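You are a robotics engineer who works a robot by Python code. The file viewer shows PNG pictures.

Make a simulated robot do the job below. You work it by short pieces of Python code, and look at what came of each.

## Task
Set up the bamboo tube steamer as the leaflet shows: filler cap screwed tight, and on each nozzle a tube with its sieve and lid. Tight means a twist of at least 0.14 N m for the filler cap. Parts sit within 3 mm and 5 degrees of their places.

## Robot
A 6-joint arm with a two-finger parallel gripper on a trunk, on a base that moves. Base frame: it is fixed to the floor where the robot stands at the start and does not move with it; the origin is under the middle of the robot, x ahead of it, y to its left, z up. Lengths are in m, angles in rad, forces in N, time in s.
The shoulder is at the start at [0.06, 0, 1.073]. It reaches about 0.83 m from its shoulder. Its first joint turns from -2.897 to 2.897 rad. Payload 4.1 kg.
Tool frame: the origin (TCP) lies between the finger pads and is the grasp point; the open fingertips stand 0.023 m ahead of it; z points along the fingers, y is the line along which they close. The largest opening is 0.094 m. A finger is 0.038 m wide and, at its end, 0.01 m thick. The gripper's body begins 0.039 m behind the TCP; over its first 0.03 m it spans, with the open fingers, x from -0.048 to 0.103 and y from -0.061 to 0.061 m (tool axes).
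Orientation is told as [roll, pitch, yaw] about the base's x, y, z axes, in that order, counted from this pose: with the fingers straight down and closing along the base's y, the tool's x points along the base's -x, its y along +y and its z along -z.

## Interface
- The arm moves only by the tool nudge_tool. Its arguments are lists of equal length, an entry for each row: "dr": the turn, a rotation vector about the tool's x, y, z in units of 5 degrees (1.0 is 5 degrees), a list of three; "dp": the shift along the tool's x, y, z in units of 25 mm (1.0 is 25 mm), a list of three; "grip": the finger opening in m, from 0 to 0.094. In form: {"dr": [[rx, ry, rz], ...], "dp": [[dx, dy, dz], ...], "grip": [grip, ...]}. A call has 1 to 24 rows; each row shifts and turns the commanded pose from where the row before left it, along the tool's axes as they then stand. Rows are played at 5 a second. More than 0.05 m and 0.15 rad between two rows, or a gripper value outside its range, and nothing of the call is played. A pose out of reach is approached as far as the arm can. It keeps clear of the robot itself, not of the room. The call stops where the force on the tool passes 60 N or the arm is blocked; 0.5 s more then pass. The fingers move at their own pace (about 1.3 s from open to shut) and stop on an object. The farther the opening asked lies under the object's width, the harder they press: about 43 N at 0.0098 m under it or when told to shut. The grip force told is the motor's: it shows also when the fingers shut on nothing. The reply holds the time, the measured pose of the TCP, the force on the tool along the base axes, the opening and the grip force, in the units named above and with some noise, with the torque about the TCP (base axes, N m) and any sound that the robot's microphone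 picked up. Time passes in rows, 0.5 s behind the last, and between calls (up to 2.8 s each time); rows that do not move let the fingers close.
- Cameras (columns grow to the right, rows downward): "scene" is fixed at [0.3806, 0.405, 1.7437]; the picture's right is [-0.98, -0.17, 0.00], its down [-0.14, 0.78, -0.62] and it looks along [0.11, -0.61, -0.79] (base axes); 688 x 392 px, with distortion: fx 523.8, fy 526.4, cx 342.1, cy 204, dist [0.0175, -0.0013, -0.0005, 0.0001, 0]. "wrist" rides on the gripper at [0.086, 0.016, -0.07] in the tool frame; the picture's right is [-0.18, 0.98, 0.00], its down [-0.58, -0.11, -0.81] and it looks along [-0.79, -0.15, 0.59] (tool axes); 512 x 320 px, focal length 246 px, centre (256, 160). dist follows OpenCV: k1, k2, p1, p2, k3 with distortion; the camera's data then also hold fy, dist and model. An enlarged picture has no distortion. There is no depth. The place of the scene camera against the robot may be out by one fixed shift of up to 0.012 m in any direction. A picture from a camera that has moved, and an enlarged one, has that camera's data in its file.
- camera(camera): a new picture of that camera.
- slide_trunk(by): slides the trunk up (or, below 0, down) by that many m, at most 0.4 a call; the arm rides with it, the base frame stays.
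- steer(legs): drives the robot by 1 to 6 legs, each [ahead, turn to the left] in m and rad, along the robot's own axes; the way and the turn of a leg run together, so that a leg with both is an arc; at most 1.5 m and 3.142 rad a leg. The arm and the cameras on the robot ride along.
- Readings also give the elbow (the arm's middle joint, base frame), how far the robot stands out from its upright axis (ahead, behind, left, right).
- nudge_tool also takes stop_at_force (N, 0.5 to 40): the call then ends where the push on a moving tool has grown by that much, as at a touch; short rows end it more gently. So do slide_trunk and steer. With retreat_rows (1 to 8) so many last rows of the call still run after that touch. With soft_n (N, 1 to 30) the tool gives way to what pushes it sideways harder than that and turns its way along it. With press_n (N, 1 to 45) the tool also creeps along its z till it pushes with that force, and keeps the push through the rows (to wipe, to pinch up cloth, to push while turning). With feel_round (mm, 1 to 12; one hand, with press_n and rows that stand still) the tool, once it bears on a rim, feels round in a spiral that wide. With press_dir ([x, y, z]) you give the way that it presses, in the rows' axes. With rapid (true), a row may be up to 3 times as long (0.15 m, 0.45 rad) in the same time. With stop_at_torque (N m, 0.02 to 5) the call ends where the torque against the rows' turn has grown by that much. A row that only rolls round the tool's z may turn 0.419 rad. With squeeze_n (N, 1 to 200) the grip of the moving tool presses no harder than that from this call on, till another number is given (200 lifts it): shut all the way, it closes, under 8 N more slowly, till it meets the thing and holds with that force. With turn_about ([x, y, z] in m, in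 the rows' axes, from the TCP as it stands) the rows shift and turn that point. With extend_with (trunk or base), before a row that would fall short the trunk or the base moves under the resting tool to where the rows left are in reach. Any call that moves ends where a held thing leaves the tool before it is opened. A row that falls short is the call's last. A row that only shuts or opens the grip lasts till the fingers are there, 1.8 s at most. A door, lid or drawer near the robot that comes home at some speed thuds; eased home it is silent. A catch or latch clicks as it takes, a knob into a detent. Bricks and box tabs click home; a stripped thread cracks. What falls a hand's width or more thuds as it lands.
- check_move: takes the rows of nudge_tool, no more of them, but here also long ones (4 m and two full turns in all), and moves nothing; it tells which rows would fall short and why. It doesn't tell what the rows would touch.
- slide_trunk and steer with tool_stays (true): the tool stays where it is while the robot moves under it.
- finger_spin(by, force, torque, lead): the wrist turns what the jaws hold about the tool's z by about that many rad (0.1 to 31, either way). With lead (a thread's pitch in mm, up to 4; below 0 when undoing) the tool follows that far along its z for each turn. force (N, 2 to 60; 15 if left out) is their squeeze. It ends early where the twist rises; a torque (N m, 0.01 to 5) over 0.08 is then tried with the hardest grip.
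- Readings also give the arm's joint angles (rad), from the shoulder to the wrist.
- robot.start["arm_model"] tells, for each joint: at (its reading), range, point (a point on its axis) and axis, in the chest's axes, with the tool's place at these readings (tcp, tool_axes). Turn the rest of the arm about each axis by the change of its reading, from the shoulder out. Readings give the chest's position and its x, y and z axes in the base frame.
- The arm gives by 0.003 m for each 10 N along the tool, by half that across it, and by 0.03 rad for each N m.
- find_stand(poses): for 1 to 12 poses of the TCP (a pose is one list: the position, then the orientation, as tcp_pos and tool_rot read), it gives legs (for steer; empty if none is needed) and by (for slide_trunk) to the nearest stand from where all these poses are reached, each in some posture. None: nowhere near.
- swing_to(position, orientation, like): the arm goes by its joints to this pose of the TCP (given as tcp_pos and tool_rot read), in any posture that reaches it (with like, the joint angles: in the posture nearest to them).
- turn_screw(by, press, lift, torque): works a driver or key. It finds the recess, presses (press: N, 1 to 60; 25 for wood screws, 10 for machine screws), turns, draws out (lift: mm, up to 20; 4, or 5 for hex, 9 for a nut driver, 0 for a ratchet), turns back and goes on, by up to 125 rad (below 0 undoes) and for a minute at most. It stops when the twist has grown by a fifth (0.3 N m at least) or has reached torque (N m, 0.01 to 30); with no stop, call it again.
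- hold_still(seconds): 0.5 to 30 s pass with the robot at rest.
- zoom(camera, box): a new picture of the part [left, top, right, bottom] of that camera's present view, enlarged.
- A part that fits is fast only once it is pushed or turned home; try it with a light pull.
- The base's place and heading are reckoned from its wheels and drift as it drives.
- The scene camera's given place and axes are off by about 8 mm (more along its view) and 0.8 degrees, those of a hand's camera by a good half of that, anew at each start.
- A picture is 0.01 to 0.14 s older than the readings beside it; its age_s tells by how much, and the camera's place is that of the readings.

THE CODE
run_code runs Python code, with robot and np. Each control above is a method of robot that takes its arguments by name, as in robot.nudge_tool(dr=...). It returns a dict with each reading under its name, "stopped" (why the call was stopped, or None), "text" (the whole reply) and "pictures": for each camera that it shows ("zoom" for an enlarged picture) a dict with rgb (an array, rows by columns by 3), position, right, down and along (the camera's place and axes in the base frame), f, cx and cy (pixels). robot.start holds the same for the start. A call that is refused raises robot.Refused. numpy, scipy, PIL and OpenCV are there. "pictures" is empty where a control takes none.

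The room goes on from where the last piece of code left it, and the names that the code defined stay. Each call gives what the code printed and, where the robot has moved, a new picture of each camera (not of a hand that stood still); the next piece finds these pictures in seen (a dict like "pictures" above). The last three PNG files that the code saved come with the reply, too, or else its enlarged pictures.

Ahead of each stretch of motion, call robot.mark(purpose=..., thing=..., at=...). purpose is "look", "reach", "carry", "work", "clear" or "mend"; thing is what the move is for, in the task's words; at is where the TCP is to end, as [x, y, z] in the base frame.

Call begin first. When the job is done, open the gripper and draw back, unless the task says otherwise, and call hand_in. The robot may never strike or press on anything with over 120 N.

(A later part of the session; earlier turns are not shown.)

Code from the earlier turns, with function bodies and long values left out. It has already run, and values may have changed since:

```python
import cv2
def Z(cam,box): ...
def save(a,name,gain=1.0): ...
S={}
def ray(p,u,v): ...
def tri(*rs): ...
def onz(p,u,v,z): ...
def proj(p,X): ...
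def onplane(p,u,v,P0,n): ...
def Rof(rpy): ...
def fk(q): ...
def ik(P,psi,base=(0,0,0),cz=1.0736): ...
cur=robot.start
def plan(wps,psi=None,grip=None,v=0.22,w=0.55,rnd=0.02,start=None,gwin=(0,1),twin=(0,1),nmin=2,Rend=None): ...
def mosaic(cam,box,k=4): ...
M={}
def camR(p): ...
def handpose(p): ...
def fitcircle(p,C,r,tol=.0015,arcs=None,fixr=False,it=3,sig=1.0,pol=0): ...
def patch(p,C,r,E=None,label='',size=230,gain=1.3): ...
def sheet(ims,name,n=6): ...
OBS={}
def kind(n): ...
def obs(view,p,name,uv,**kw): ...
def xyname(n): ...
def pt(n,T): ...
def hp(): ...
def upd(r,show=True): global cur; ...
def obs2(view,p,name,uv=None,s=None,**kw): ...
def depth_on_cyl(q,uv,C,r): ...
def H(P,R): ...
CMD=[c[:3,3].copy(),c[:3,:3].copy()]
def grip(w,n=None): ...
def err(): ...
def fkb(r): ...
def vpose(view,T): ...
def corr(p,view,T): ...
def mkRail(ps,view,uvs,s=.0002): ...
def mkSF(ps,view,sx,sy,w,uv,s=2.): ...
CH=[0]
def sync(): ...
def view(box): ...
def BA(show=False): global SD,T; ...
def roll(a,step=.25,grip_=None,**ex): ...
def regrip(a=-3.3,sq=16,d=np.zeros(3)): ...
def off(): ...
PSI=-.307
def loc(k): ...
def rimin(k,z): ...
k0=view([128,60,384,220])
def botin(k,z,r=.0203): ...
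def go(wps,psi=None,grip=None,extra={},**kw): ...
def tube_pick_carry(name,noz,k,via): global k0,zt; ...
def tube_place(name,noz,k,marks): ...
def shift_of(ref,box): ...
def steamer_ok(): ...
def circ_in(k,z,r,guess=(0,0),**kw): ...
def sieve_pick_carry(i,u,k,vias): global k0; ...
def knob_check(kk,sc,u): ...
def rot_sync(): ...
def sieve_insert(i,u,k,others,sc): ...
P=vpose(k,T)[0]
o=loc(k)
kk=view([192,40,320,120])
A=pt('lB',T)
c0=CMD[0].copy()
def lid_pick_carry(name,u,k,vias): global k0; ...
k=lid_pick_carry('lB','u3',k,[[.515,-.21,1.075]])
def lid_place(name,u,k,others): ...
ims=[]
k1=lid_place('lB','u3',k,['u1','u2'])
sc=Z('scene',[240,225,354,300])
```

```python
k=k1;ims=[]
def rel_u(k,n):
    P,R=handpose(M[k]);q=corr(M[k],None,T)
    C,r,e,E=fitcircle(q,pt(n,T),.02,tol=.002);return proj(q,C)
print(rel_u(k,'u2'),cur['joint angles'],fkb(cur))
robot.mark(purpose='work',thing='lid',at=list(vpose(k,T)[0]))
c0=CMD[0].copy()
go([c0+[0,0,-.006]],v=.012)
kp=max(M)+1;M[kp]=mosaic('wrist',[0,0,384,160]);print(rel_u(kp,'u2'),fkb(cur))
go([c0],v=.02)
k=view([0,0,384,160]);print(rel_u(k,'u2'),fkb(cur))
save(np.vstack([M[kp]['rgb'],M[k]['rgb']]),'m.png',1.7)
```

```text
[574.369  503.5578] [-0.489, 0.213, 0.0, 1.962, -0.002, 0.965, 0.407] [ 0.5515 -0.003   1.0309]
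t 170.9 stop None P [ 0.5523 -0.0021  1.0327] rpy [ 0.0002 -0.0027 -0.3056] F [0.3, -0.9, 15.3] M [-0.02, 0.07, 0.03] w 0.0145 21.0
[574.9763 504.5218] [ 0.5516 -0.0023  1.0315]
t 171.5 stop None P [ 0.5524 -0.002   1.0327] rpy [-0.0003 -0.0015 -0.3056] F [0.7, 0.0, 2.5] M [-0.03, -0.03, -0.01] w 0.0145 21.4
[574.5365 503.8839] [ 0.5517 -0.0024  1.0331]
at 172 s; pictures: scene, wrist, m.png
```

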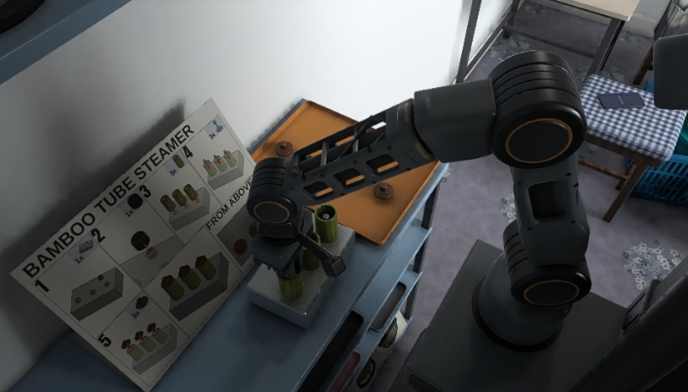

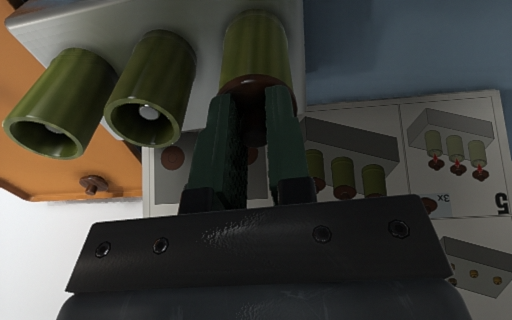

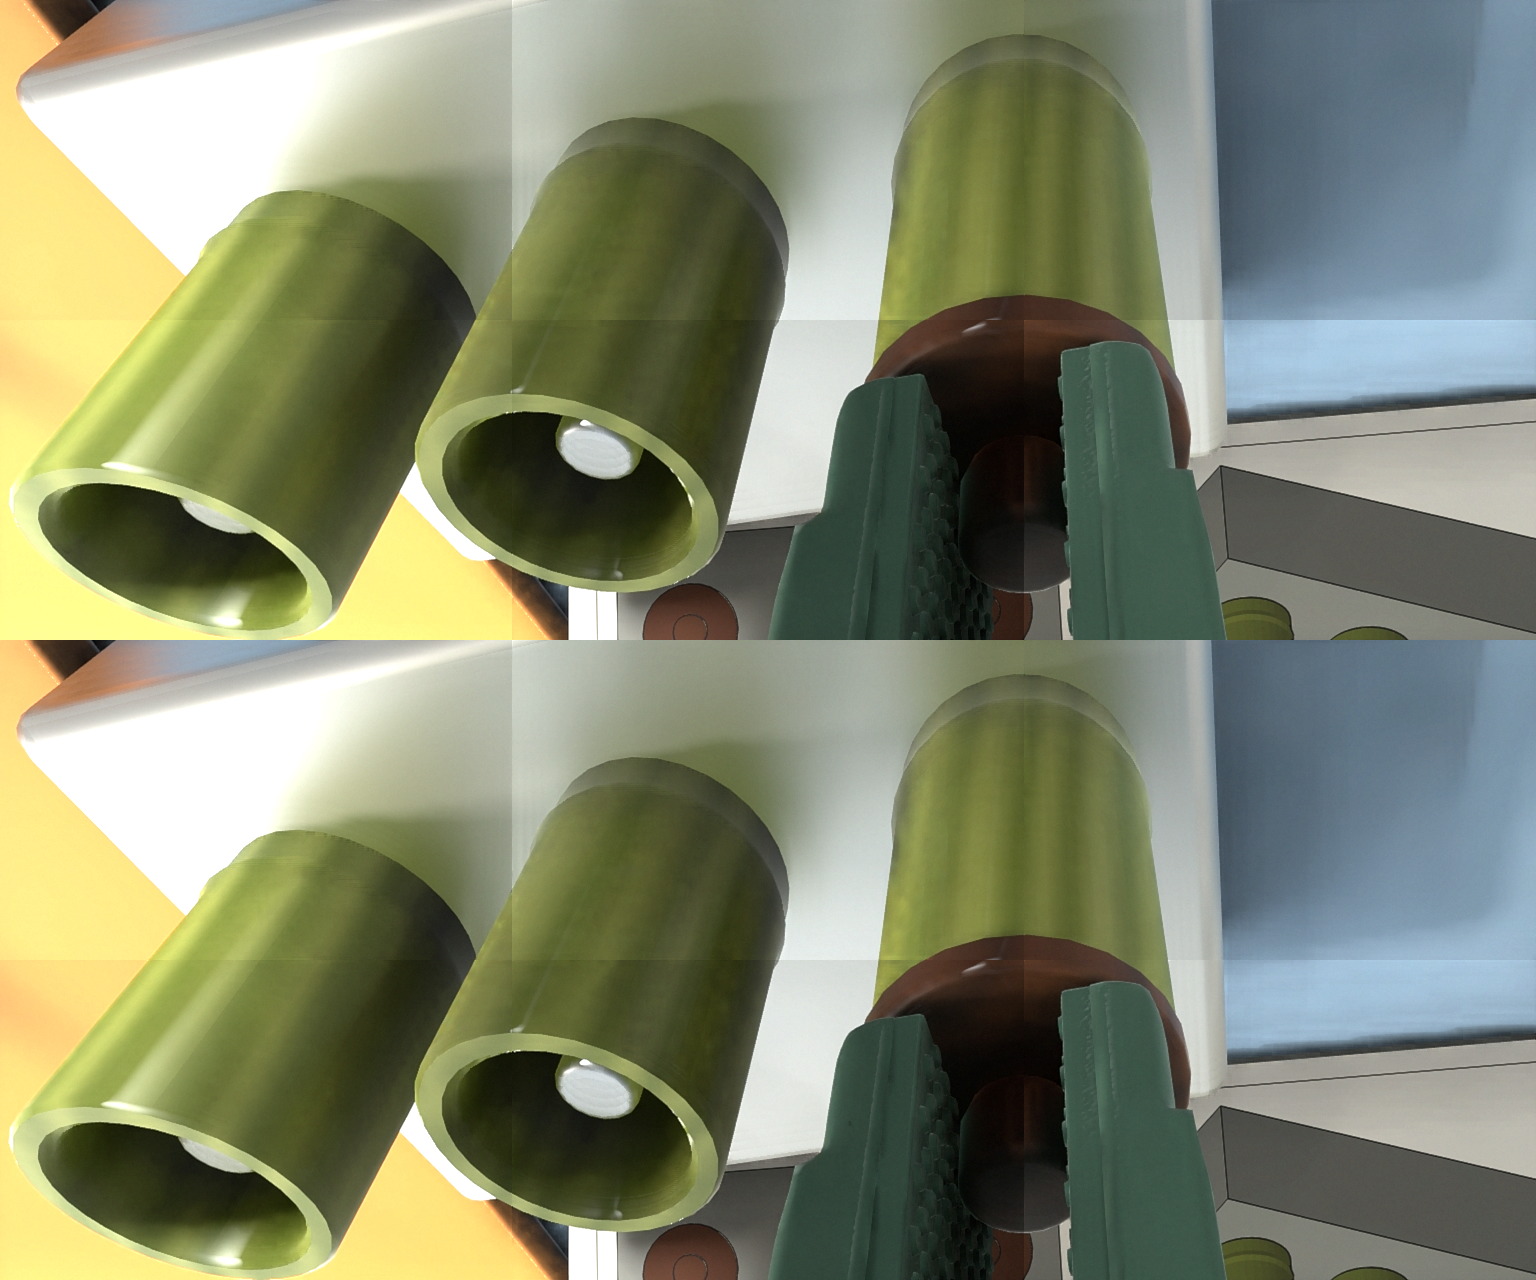

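```python
q=corr(M[30],30,T);E1,E2=onz(q,310,494,.872),onz(q,1010,442,.872);A=pt('lC',T)
t_=(E2-E1)/np.linalg.norm(E2-E1);nw=np.array([t_[1],-t_[0],0]);room=(E1-A)@nw;print('table back edge beyond lid',room,nw)
ims=[]
for n in ['u1','u2']: obs2(k,M[k],n,s=1.5,tol=.002)
BA();P=vpose(k,T)[0];o=loc(k);print(P,o)
if room>.06:
    robot.mark(purpose='clear',thing='lid',at=[P[0],P[1],1.06])
    grip(.034)
    robot.mark(purpose='reach',thing='lid',at=list(A+[0,0,.026]))
    c0=CMD[0].copy()
    go([c0+[0,0,.036],[.59,-.27,1.045],np.r_[A[:2],0.98]-o,A+[0,0,.060]-o],PSI,v=.19,rnd=.012);CH[0]+=1
    k=view([128,0,384,160]);obs2(k,M[k],'lC',tol=.0025,s=1.5);BA();save(M[k]['rgb'],'m.png',1.4)
    sc=Z('scene',[245,215,359,305]);save(sc['rgb'],'s.png',2.0)
sheet(ims,'fit.png',3)
```

```text
table back edge beyond lid 0.07065793511710021 [ 0.92  -0.392  0.   ]
54 u1 [ 0.5127 -0.1281  1.0015] d [0.2808 0.1631] r 20.13
54 u2 [ 0.5328 -0.0647  1.0015] d [1.1634 0.4825] r 20.13
rms 0.76 [((41, 'u2'), 2.6), (('pose', 12), 3.2), (('pose', 16), -2.6), (('pose', 47), 2.9), (('pose', 48), 3.0), (('pose', 54), -2.9), (('pose', 54), 2.9)]
[ 0.5521 -0.0029  1.0322] [-0.0018  0.0005  0.0006]
t 172.5 stop None P [ 0.5523 -0.0035  1.0308] rpy [-0.0001 -0.0043 -0.307 ] F [0.0, 0.4, 0.1] M [-0.02, 0.03, 0.02] w 0.0335 0.1
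    ['mean force: [-0.04, 0.13, 1.57]']
t 176.2 stop None P [ 0.6627 -0.3753  0.9442] rpy [ 0.0037  0.0002 -0.3041] F [-0.1, 0.0, 0.1] M [0.01, 0.01, 0.0] w 0.0335 0.1
55 lC [ 0.6613 -0.3744  0.8861] d [0.6196 1.4883] r 21.65
rms 0.76 [((41, 'u2'), 2.6), (('pose', 12), 3.3), (('pose', 16), -2.6), (('pose', 47), 2.9), (('pose', 48), 3.0), (('pose', 54), -2.9), (('pose', 54), 2.9)]
at 176 s; pictures: scene, wrist, m.png, s.png, fit.png
```

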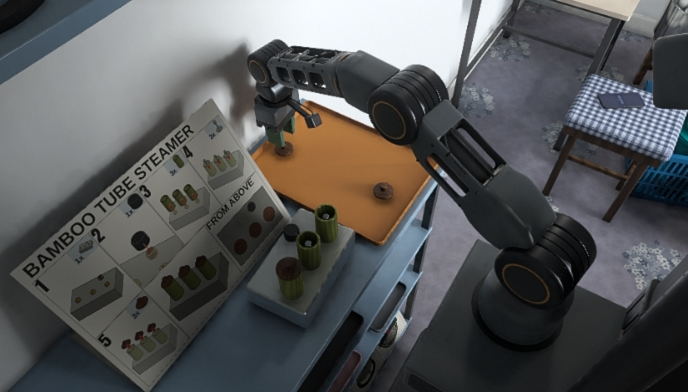

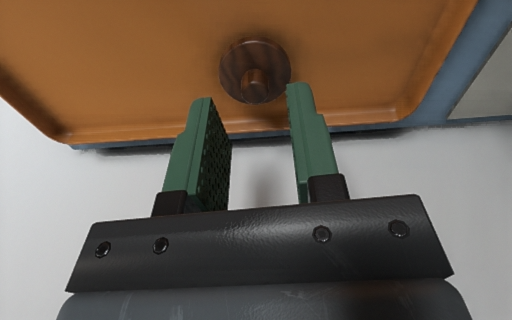

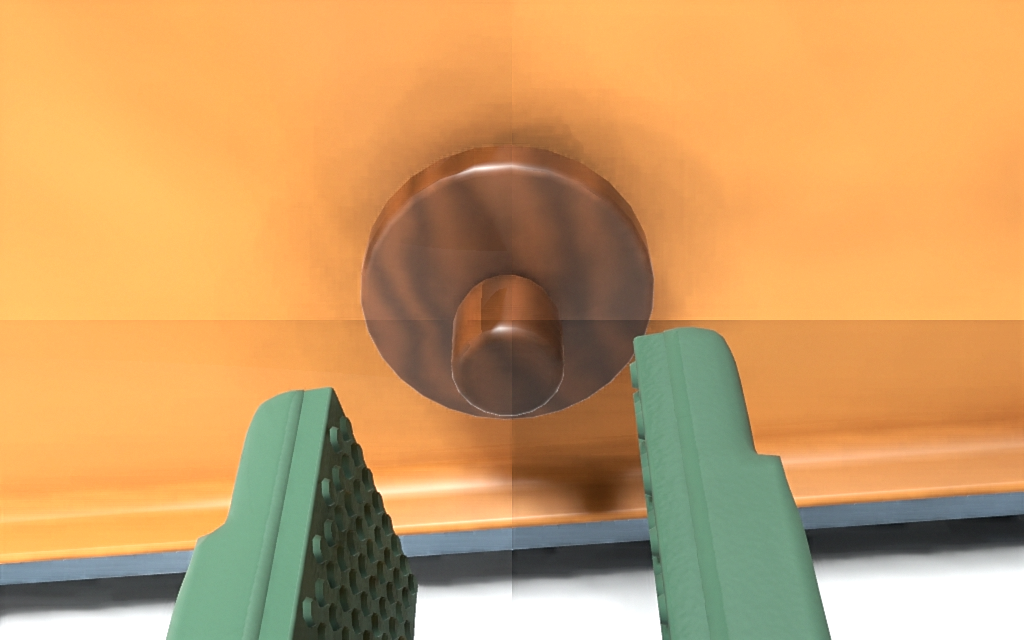

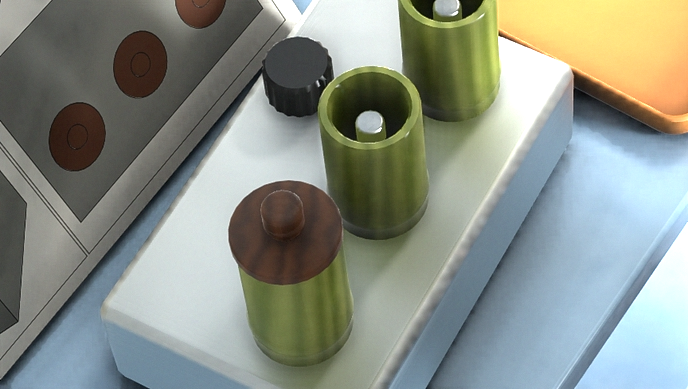

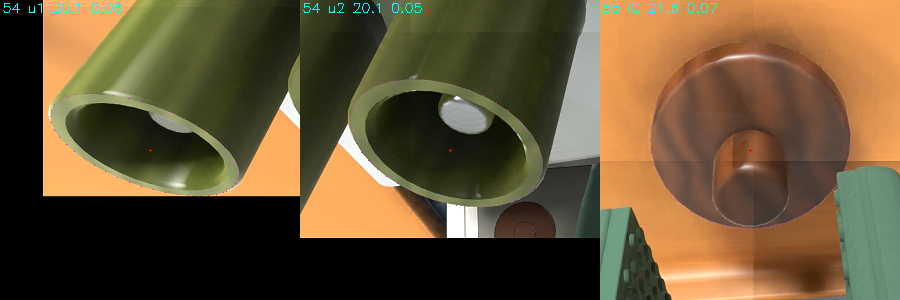

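```python
ims=[]
for v in ['S',36,37,41]: OBS.pop((v,'u2'),None)
S['u2']=Z('scene',[260,195,374,260]);obs2('S',S['u2'],'u2');obs2('S',S['u2'],'u1');BA()
k=lid_pick_carry('lC','u2',k,[[.585,-.265,1.075]])
k1=None
if k and steamer_ok():
    k1=lid_place('lC','u2',k,['u1'])
sc=Z('scene',[255,205,369,280]);save(sc['rgb'],'s.png',1.8)
sheet(ims,'fit.png',5)
```

```text
S u2 [ 0.5324 -0.0653  1.0015] d [ 0.6657 -0.1686] r 20.06
S u1 [ 0.5125 -0.1281  1.0015] d [0.072  0.1352] r 19.99
rms 0.74 [(('pose', 12), 3.3), (('pose', 16), -2.6), (('pose', 47), 2.9), (('pose', 48), 3.0), (('pose', 54), -2.6), (('pose', 54), 2.9)]
t 177.4 stop None P [ 0.6612 -0.3763  0.9136] rpy [ 0.0032 -0.0003 -0.3055] F [-0.8, 0.8, -0.3] M [-0.01, -0.03, 0.02] w 0.0335 0.1
56 lC [ 0.6611 -0.3765  0.8862] d [ 0.3572 -1.0208] r 21.56
in tool [-0.     -0.0002  0.0274] 21.54 0.07
t 179.0 stop None P [ 0.6602 -0.3758  0.9142] rpy [ 0.003  -0.0003 -0.3074] F [-0.2, -0.4, 0.7] M [0.02, 0.04, 0.01] w 0.0147 16.5
    ['mean force: [0.28, -0.01, 0.01]']
t 182.6 stop None P [ 0.5326 -0.0639  1.0537] rpy [ 0.0038  0.001  -0.3055] F [0.5, 0.7, -0.1] M [-0.03, -0.04, -0.02] w 0.0146 21.1
steamer corner shift px [0 0] 0.98
57 u1 [ 0.5145 -0.1276  1.0016] d [2.0171 0.5637] r 20.06
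57 u2 [ 0.5317 -0.0659  1.0016] d [-0.6799 -0.744 ] r 17.0
rms 0.85 [((57, 'u1'), -5.5), ((57, 'u1'), -4.4), ((57, 'u2'), 7.2), (('pose', 12), 3.3), (('pose', 15), 2.5), (('pose', 16), -2.6), (('pose', 47), 2.9), (('pose', 48), 3.0), (('pose', 54), -2.7), (('pose', 54), 2.9), (('pose', 56), -2.7), (('pose', 57), 3.6), (('pose', 57), 5.0)]
in tool [-0.0003 -0.0002  0.0321] 21.9 0.05
in tool [-0.0004 -0.0013  0.0151] 8.0 0.37
in tool [0.0001 0.0003 0.0321] 21.9 0.03
in tool [-0.0017 -0.0023  0.0151] 8.0 0.29
moved in hand: disc [0.3815 0.5143 0.0015] knob [-1.3185 -0.9073 -0.0048]
shift [ 0.0003 -0.0015 -0.0152] P [ 0.5318 -0.0639  1.0543] ti [-0.      0.0001  0.0376]
t 185.2 stop stopped in row 10: the force on the tool changed by as much as was asked; the commanded pose now lies on the row's line, as far along as the tool got P [ 0.532  -0.0667  1.0347] rpy [ 0.0026  0.0004 -0.306 ] F [-0.4, 0.2, 0.1] M [0.03, -0.01, -0.02] w 0.0146 20.8
    ["stopped in row 10: the force on the tool changed by as much as was asked; the commanded pose now lies on the row's line, as far along as the tool got"]
expected seat z 1.033532684288302
at 185 s; pictures: scene, wrist, m.png, s.png, fit.png
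```

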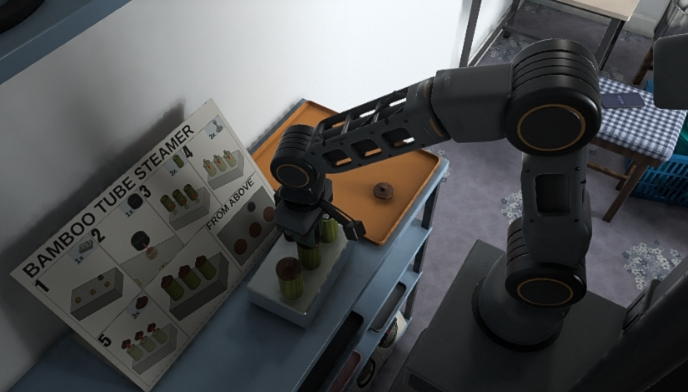

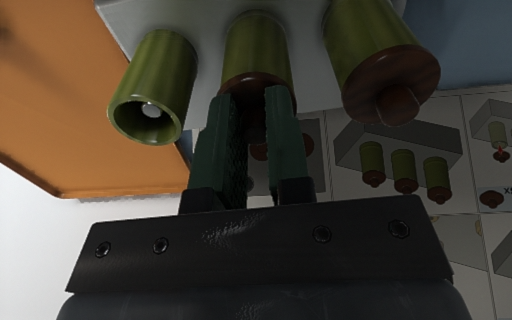

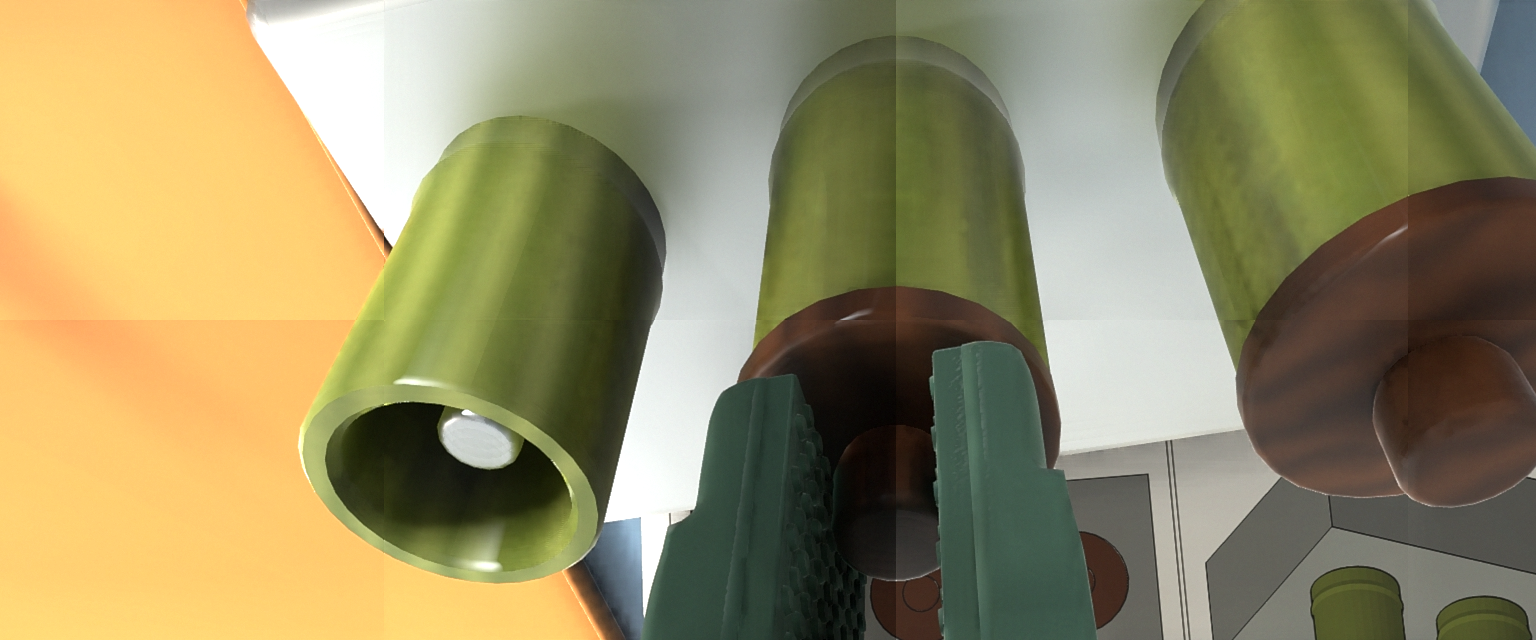

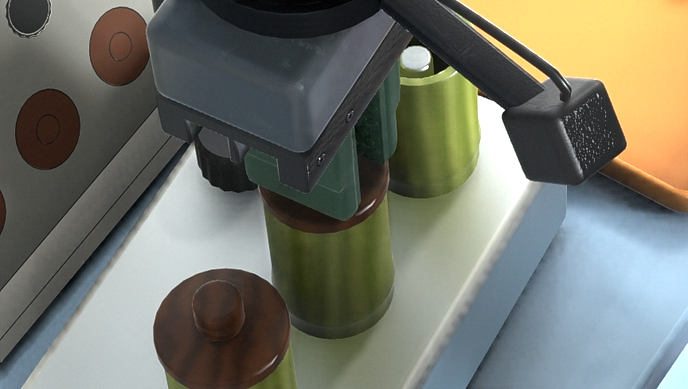

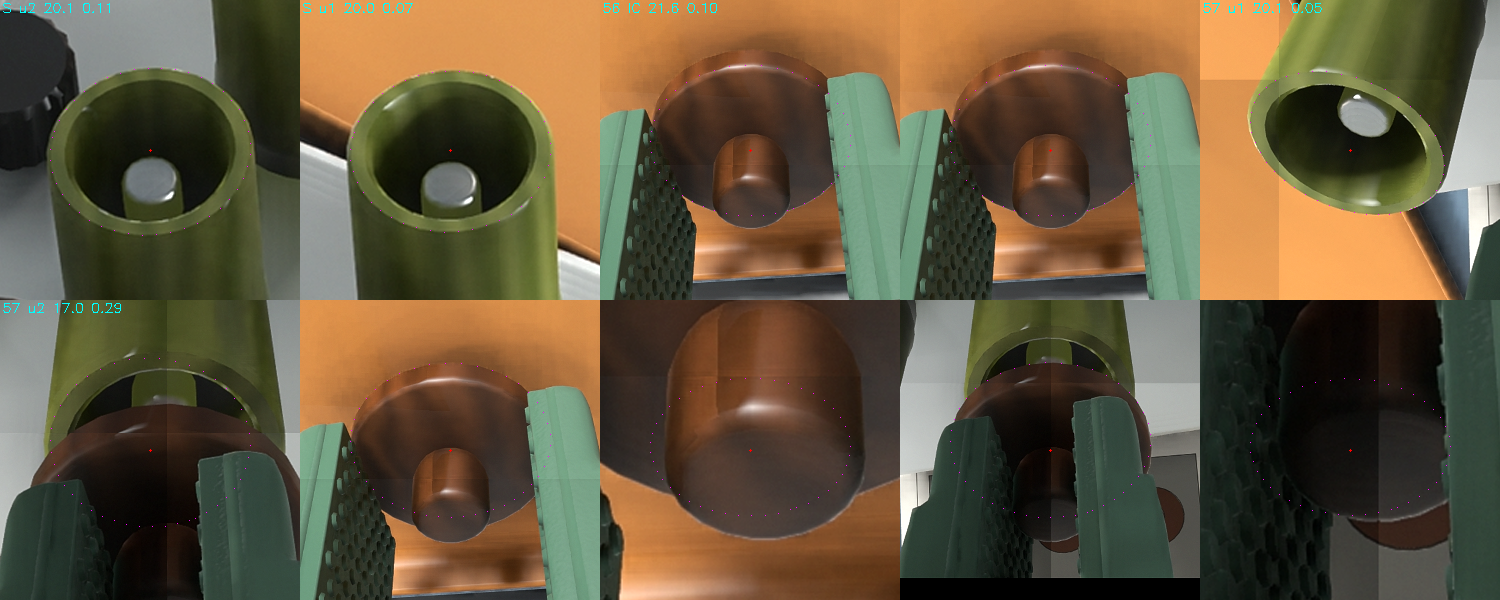

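```python
del OBS[57,'u2'];k=k1;ims=[]
obs2(k,M[k],'u1',s=1.5,tol=.002);BA();P=vpose(k,T)[0];o=loc(k);print(P,o)
robot.mark(purpose='clear',thing='lid',at=[P[0],P[1],1.06])
grip(.034)
A=pt('lA',T)
robot.mark(purpose='reach',thing='lid',at=list(A+[0,0,.026]))
c0=CMD[0].copy()
go([c0+[0,0,.036],[.46,-.21,1.045],np.r_[A[:2],0.975]-o,A+[0,0,.060]-o],PSI,v=.18,rnd=.012);CH[0]+=1
k=view([128,0,384,160]);obs2(k,M[k],'lA',tol=.0025,s=1.5);save(M[k]['rgb'],'m0.png',1.4)
C,r,e,E=fitcircle(corr(M[k],k,T),A,.0217,tol=.0025,arcs=[(60,150),(210,300)])
if e<.00015 and abs(r-.0217)<.0005:
    BA()
    k=lid_pick_carry('lA','u1',k,[[.465,-.21,1.075]])
    sc=Z('scene',[270,170,384,245]);save(sc['rgb'],'s.png',1.8);steamer_ok()
```

```text
58 u1 [ 0.5129 -0.1286  1.0015] d [ 0.3168 -0.2671] r 20.05
rms 0.76 [(('pose', 12), 3.3), (('pose', 16), -2.6), (('pose', 47), 2.9), (('pose', 48), 3.0), (('pose', 54), 2.9), (('pose', 56), -2.7), (('pose', 57), 4.0)]
[ 0.5318 -0.0663  1.0348] [-0.0015  0.0008 -0.    ]
t 185.9 stop None P [ 0.5328 -0.0675  1.0339] rpy [ 0.0027  0.0009 -0.3058] F [-0.1, 0.5, -0.6] M [0.0, 0.0, 0.06] w 0.0344 0.0
    ['mean force: [-0.38, -0.03, 0.34]']
t 188.8 stop None P [ 0.4206 -0.291   0.9471] rpy [ 0.004   0.0009 -0.3044] F [0.1, -0.4, 0.1] M [-0.03, -0.02, 0.02] w 0.0344 0.0
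59 lA [ 0.421  -0.2892  0.8861] d [ 0.3546 -0.1258] r 21.91
rms 0.76 [(('pose', 12), 3.3), (('pose', 15), 2.5), (('pose', 16), -2.6), (('pose', 47), 2.9), (('pose', 48), 3.0), (('pose', 54), 2.9), (('pose', 56), -2.6), (('pose', 57), 4.0)]
t 189.9 stop None P [ 0.422  -0.2885  0.9129] rpy [ 0.003   0.002  -0.3059] F [0.1, -0.2, -0.7] M [0.04, 0.0, -0.01] w 0.0344 0.0
60 lA [ 0.4217 -0.2907  0.8861] d [ 0.7375 -1.5952] r 21.85
in tool [-0.0004 -0.0023  0.0267] 21.85 0.06
t 191.9 stop None P [ 0.4209 -0.2867  0.9122] rpy [-0.0013  0.0007 -0.3063] F [0.7, 1.2, -0.2] M [0.01, -0.01, -0.02] w 0.0145 20.3
    ['mean force: [0.02, 0.02, 0.04]']
t 194.6 stop None P [ 0.5148 -0.125   1.0516] rpy [-0.0003 -0.002  -0.3067] F [0.8, 0.0, -0.4] M [0.0, -0.01, 0.04] w 0.0145 21.3
steamer corner shift px [0 0] 0.98
at 195 s; pictures: scene, wrist, m0.png, m.png, s.png
```

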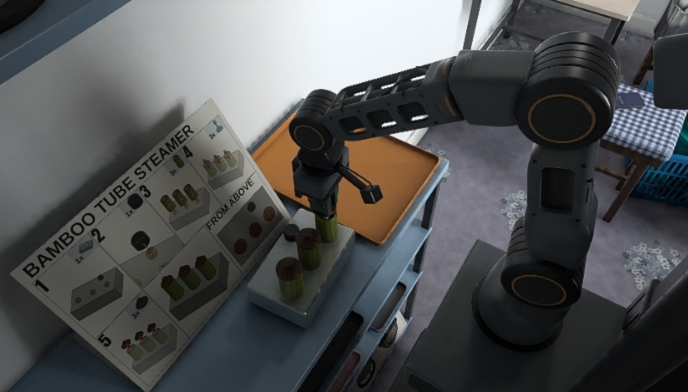

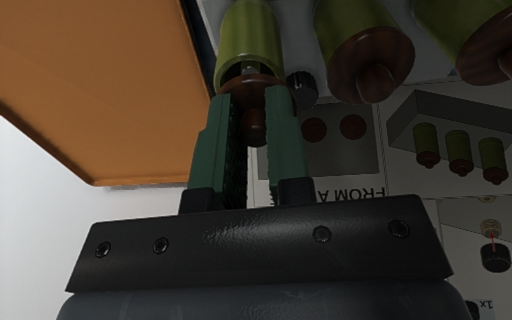

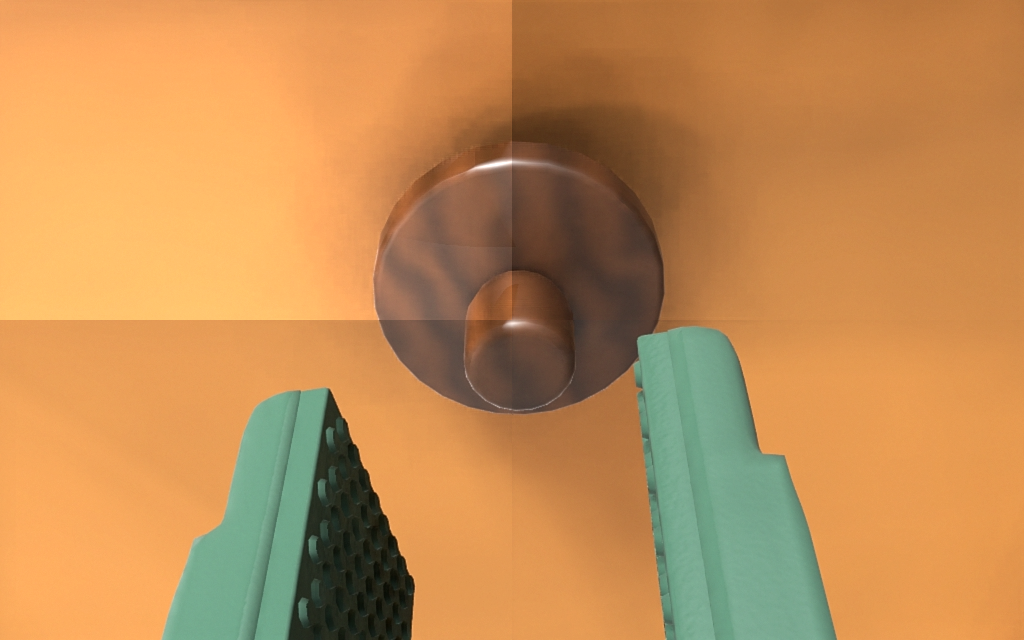

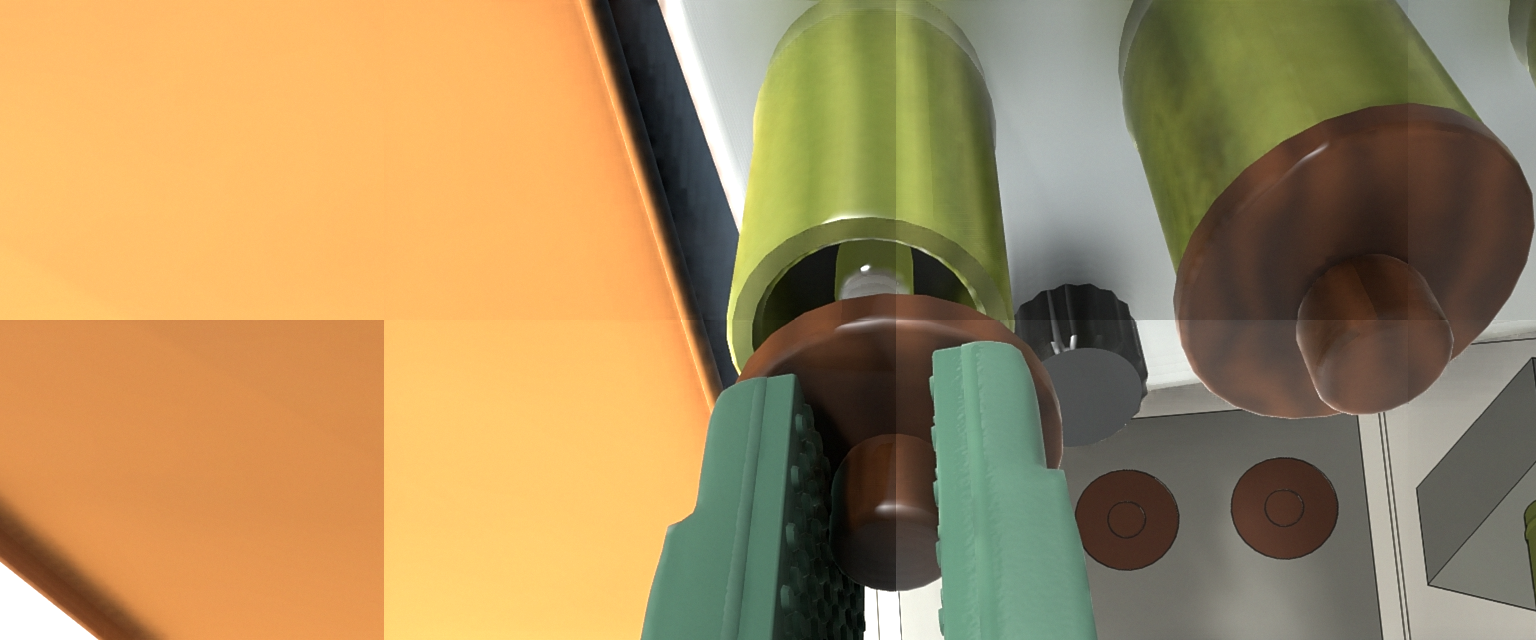

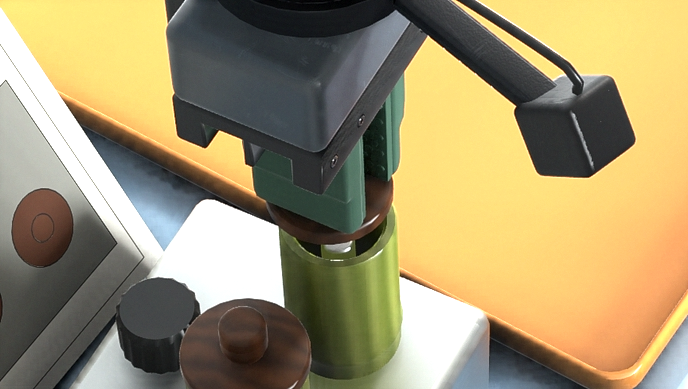

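```python
ims=[]
obs2(k,M[k],'u1',s=1.,r=.0200,tol=.0015,arcs=[(-85,65)],fixr=True);BA()
z=vpose(k0,T)[0][2]-pt('lA',T)[2]
a1=circ_in(k,z+.0045,.0219,tol=.002,arcs=[(-45,35)],fixr=True)
P0,R0_=vpose(k0,T);ti=R0_.T@(pt('lA',T)-P0);ti[0]=(ti[0]+a1[0])/2;ti[1]=.0001;ti[2]+=.010
P,R=vpose(k,T);U=pt('u1',T);d=U-(P+R@ti);print('shift',d,'P',P,'ti',ti)
if np.linalg.norm(d[:2])<.005:
    c0=CMD[0].copy()
    go([c0+[d[0],d[1],-.005],c0+[d[0],d[1],U[2]+z+.0045-.005-P[2]]],v=.016,rnd=0,extra=dict(stop_at_force=8));CH[0]+=1
    print('expected seat z',U[2]+z+.0045,fkb(cur),cur['tcp_pos'])
    k=view([0,0,512,160]);save(M[k]['rgb'][:,128:1664],'m.png',1.6)
sc=Z('scene',[270,180,384,255]);save(sc['rgb'],'s.png',1.8)
sheet(ims,'fit.png',2)
```

```text
61 u1 [ 0.5131 -0.1276  1.0017] d [0.6046 0.5296] r 20.0
rms 0.77 [(('pose', 12), 3.3), (('pose', 15), 2.5), (('pose', 16), -2.6), (('pose', 47), 2.9), (('pose', 48), 3.0), (('pose', 54), 2.9), (('pose', 56), -2.6), (('pose', 57), 4.0)]
in tool [0.0001 0.0002 0.0308] 21.9 0.05
shift [-0.0018 -0.0028 -0.0137] P [ 0.5142 -0.1253  1.0517] ti [-0.      0.0001  0.0363]
t 197.1 stop stopped in row 10: the force on the tool changed by as much as was asked; the commanded pose now lies on the row's line, as far along as the tool got P [ 0.5115 -0.1291  1.0321] rpy [-0.001  -0.0006 -0.3068] F [-0.2, -0.5, 1.1] M [-0.01, -0.03, 0.03] w 0.0145 20.8
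    ["stopped in row 10: the force on the tool changed by as much as was asked; the commanded pose now lies on the row's line, as far along as the tool got"]
expected seat z 1.0325635686251171 [ 0.5109 -0.1286  1.0327] [0.5102, -0.1293, 1.0324]
at 197 s; pictures: scene, wrist, m.png, s.png, fit.png
```

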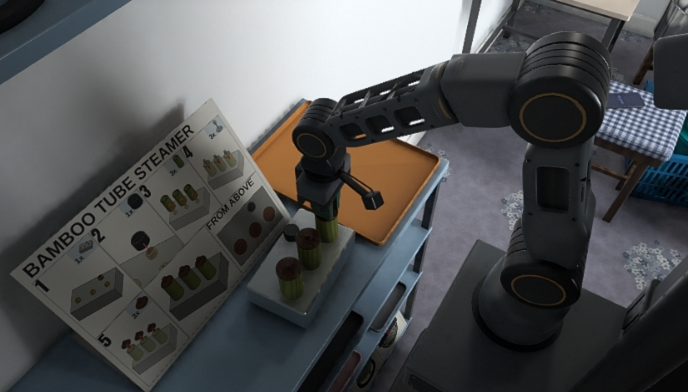

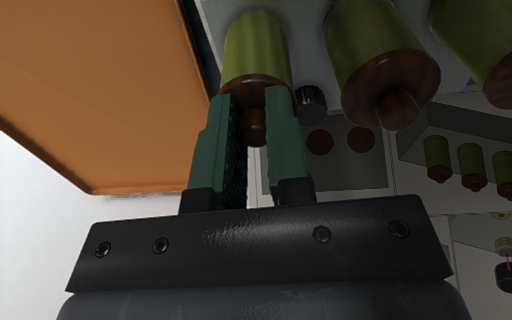

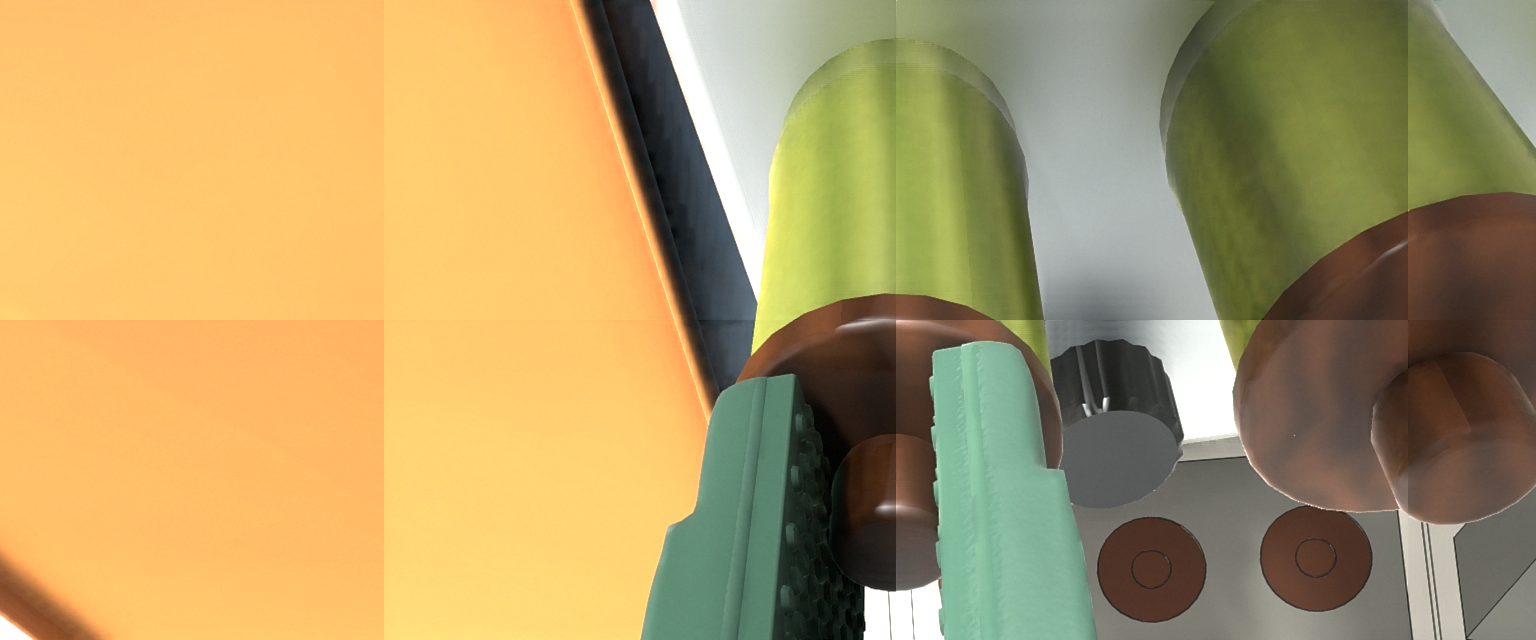

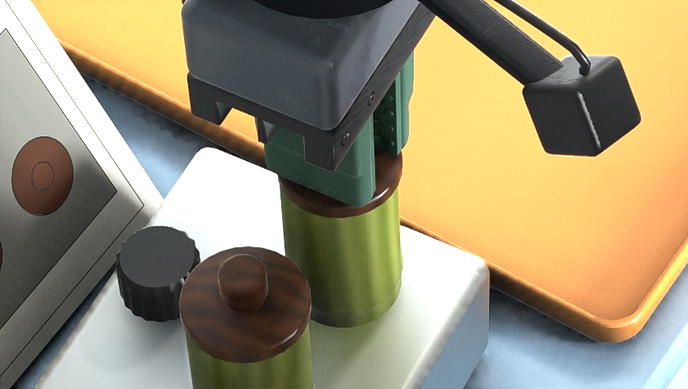

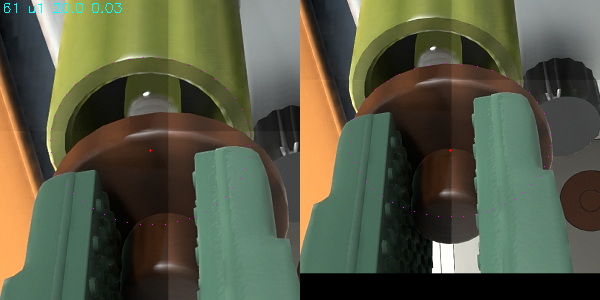

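```python
robot.mark(purpose='clear',thing='lid',at=[.41,-.19,1.14])
grip(.036)
c0=CMD[0].copy()
go([c0+[0,0,.055],[.41,-.19,1.14]],PSI,grip=.094,gwin=(.25,1),v=.15,rnd=.015);CH[0]+=1
k=view([256,0,512,240]);save(M[k]['rgb'],'m.png',1.6)
sc=Z('scene',[235,190,375,310]);save(cv2.resize(sc['rgb'],None,fx=2,fy=2,interpolation=cv2.INTER_CUBIC),'s.png',1.7)
ims=[]
for i,box in [('1',[290,185,370,235]),('2',[270,212,350,262]),('3',[250,242,330,292])]:
    qs=corr(Z('scene',box),'S',T);N=pt('n'+i,T)
    C,r,e,E=fitcircle(qs,np.r_[N[:2],1.0062],.0218,tol=.0015,arcs=[(95,150),(210,265)]);ims.append(patch(qs,C,r,size=300,gain=2))
    B,rb,e,E=fitcircle(qs,np.r_[N[:2],.9317],.0208,tol=.0015,arcs=[(-70,70)],fixr=True);ims.append(patch(qs,B,rb,size=300,gain=2))
    print(i,'lid - nozzle mm',(C-N)[:2]*1e3,round(r*1e3,1),'tube foot - nozzle mm',(B-N)[:2]*1e3)
steamer_ok();sheet(ims,'fit.png',6)
```

```text
t 197.9 stop None P [ 0.5116 -0.1291  1.0321] rpy [-0.0008 -0.0014 -0.3077] F [0.9, 0.4, 0.0] M [-0.02, -0.01, 0.0] w 0.0365 0.1
    ['mean force: [0.16, 0.27, 0.02]']
t 200.0 stop None P [ 0.4103 -0.1892  1.1417] rpy [-0.0016 -0.0025 -0.3056] F [0.0, 0.3, 0.8] M [0.01, 0.04, -0.01] w 0.094 0.0
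1 lid - nozzle mm [-1.0509 -0.4791] 21.8 tube foot - nozzle mm [0. 0.]
2 lid - nozzle mm [ 0.4001 -0.89  ] 22.0 tube foot - nozzle mm [0. 0.]
3 lid - nozzle mm [ 0.3077 -0.1726] 21.9 tube foot - nozzle mm [ 0.23  -0.001]
steamer corner shift px [0 0] 0.99
at 200 s; pictures: scene, wrist, m.png, s.png, fit.png
```

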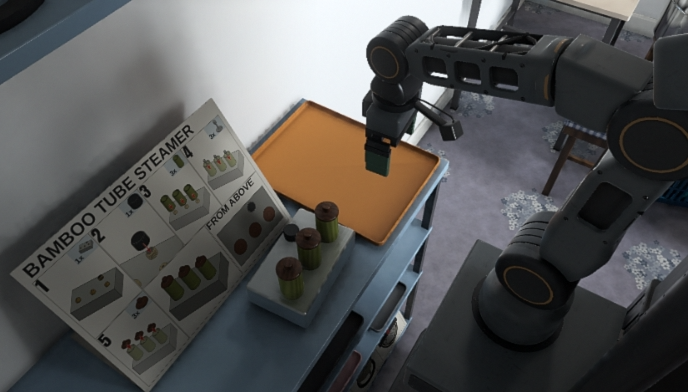

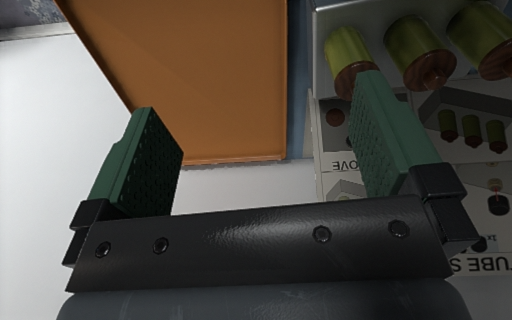

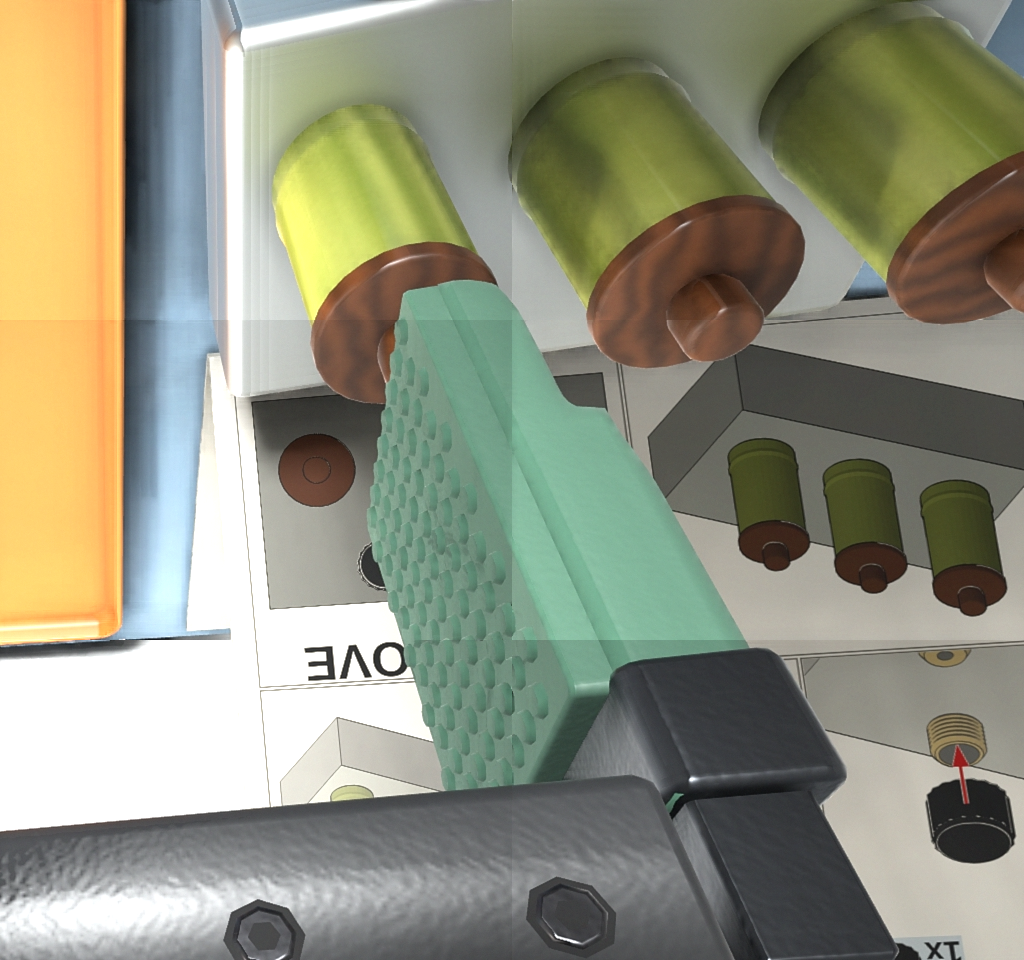

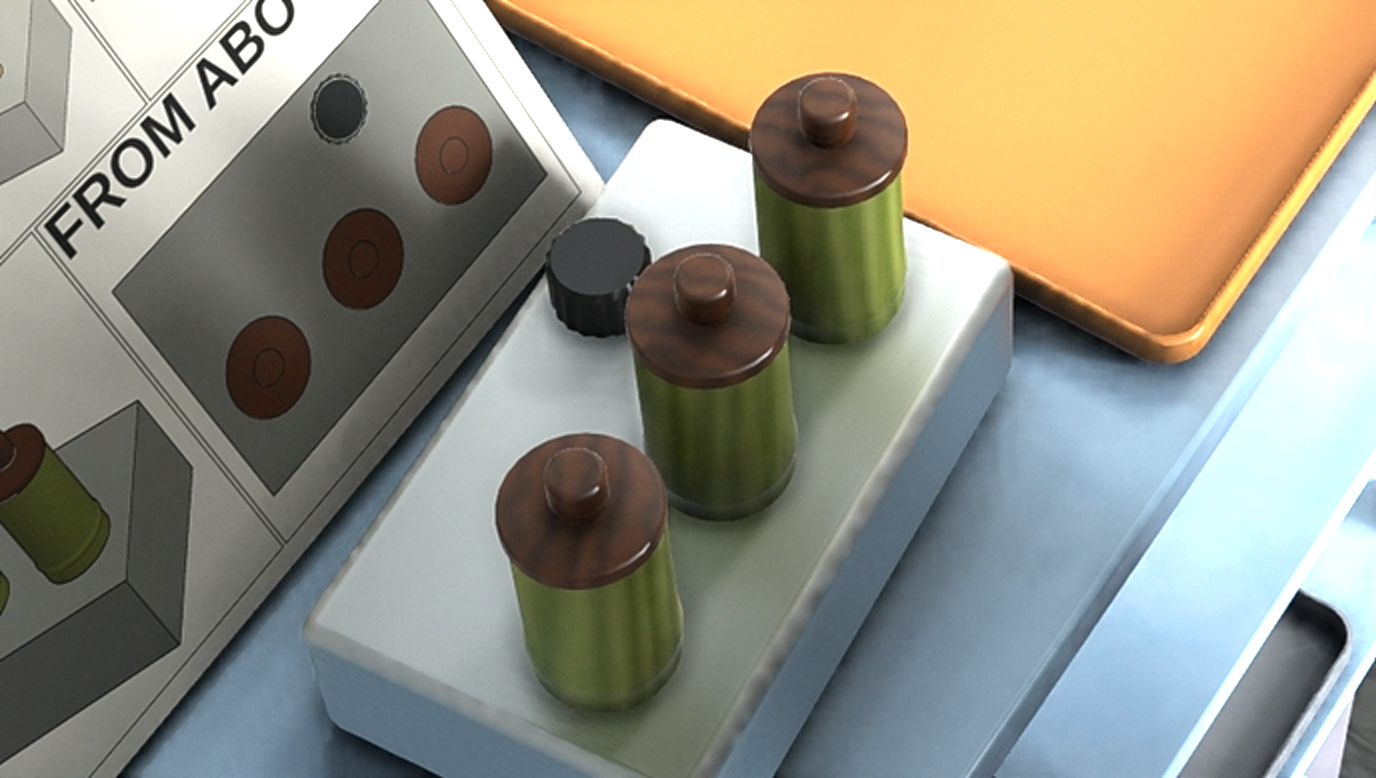

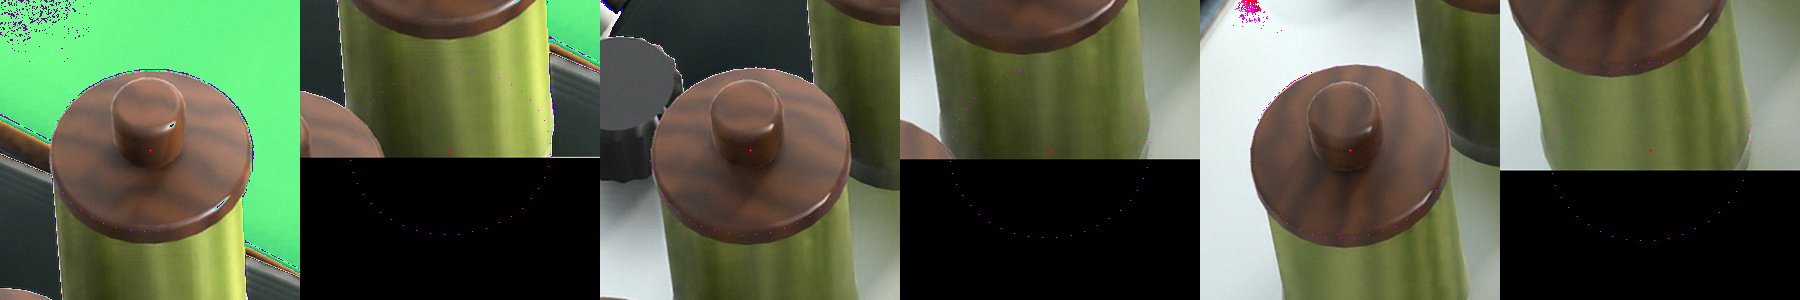

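```python
ims=[]
for i,box in [('1',[290,210,370,260]),('2',[270,237,350,287]),('3',[250,267,330,317])]:
    qs=corr(Z('scene',box),'S',T);N=pt('n'+i,T)
    B,rb,e,E=fitcircle(qs,np.r_[N[:2],.9317],.0208,tol=.0015,arcs=[(-45,70)],fixr=True);ims.append(patch(qs,B,rb,size=300,gain=1.6))
    print(i,'tube foot - nozzle mm',(B-N)[:2]*1e3,len(E))
sheet(ims,'fit.png',3)
```

```text
1 tube foot - nozzle mm [-0.1483 -0.595 ] 39
2 tube foot - nozzle mm [ 0.6273 -0.8056] 39
3 tube foot - nozzle mm [ 0.2917 -0.7459] 39
at 200 s; pictures: fit.png
```

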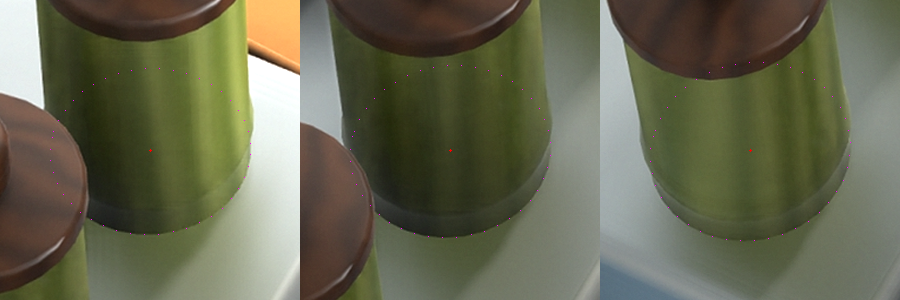

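Request:
hand_in()

```text
Handed in.
```

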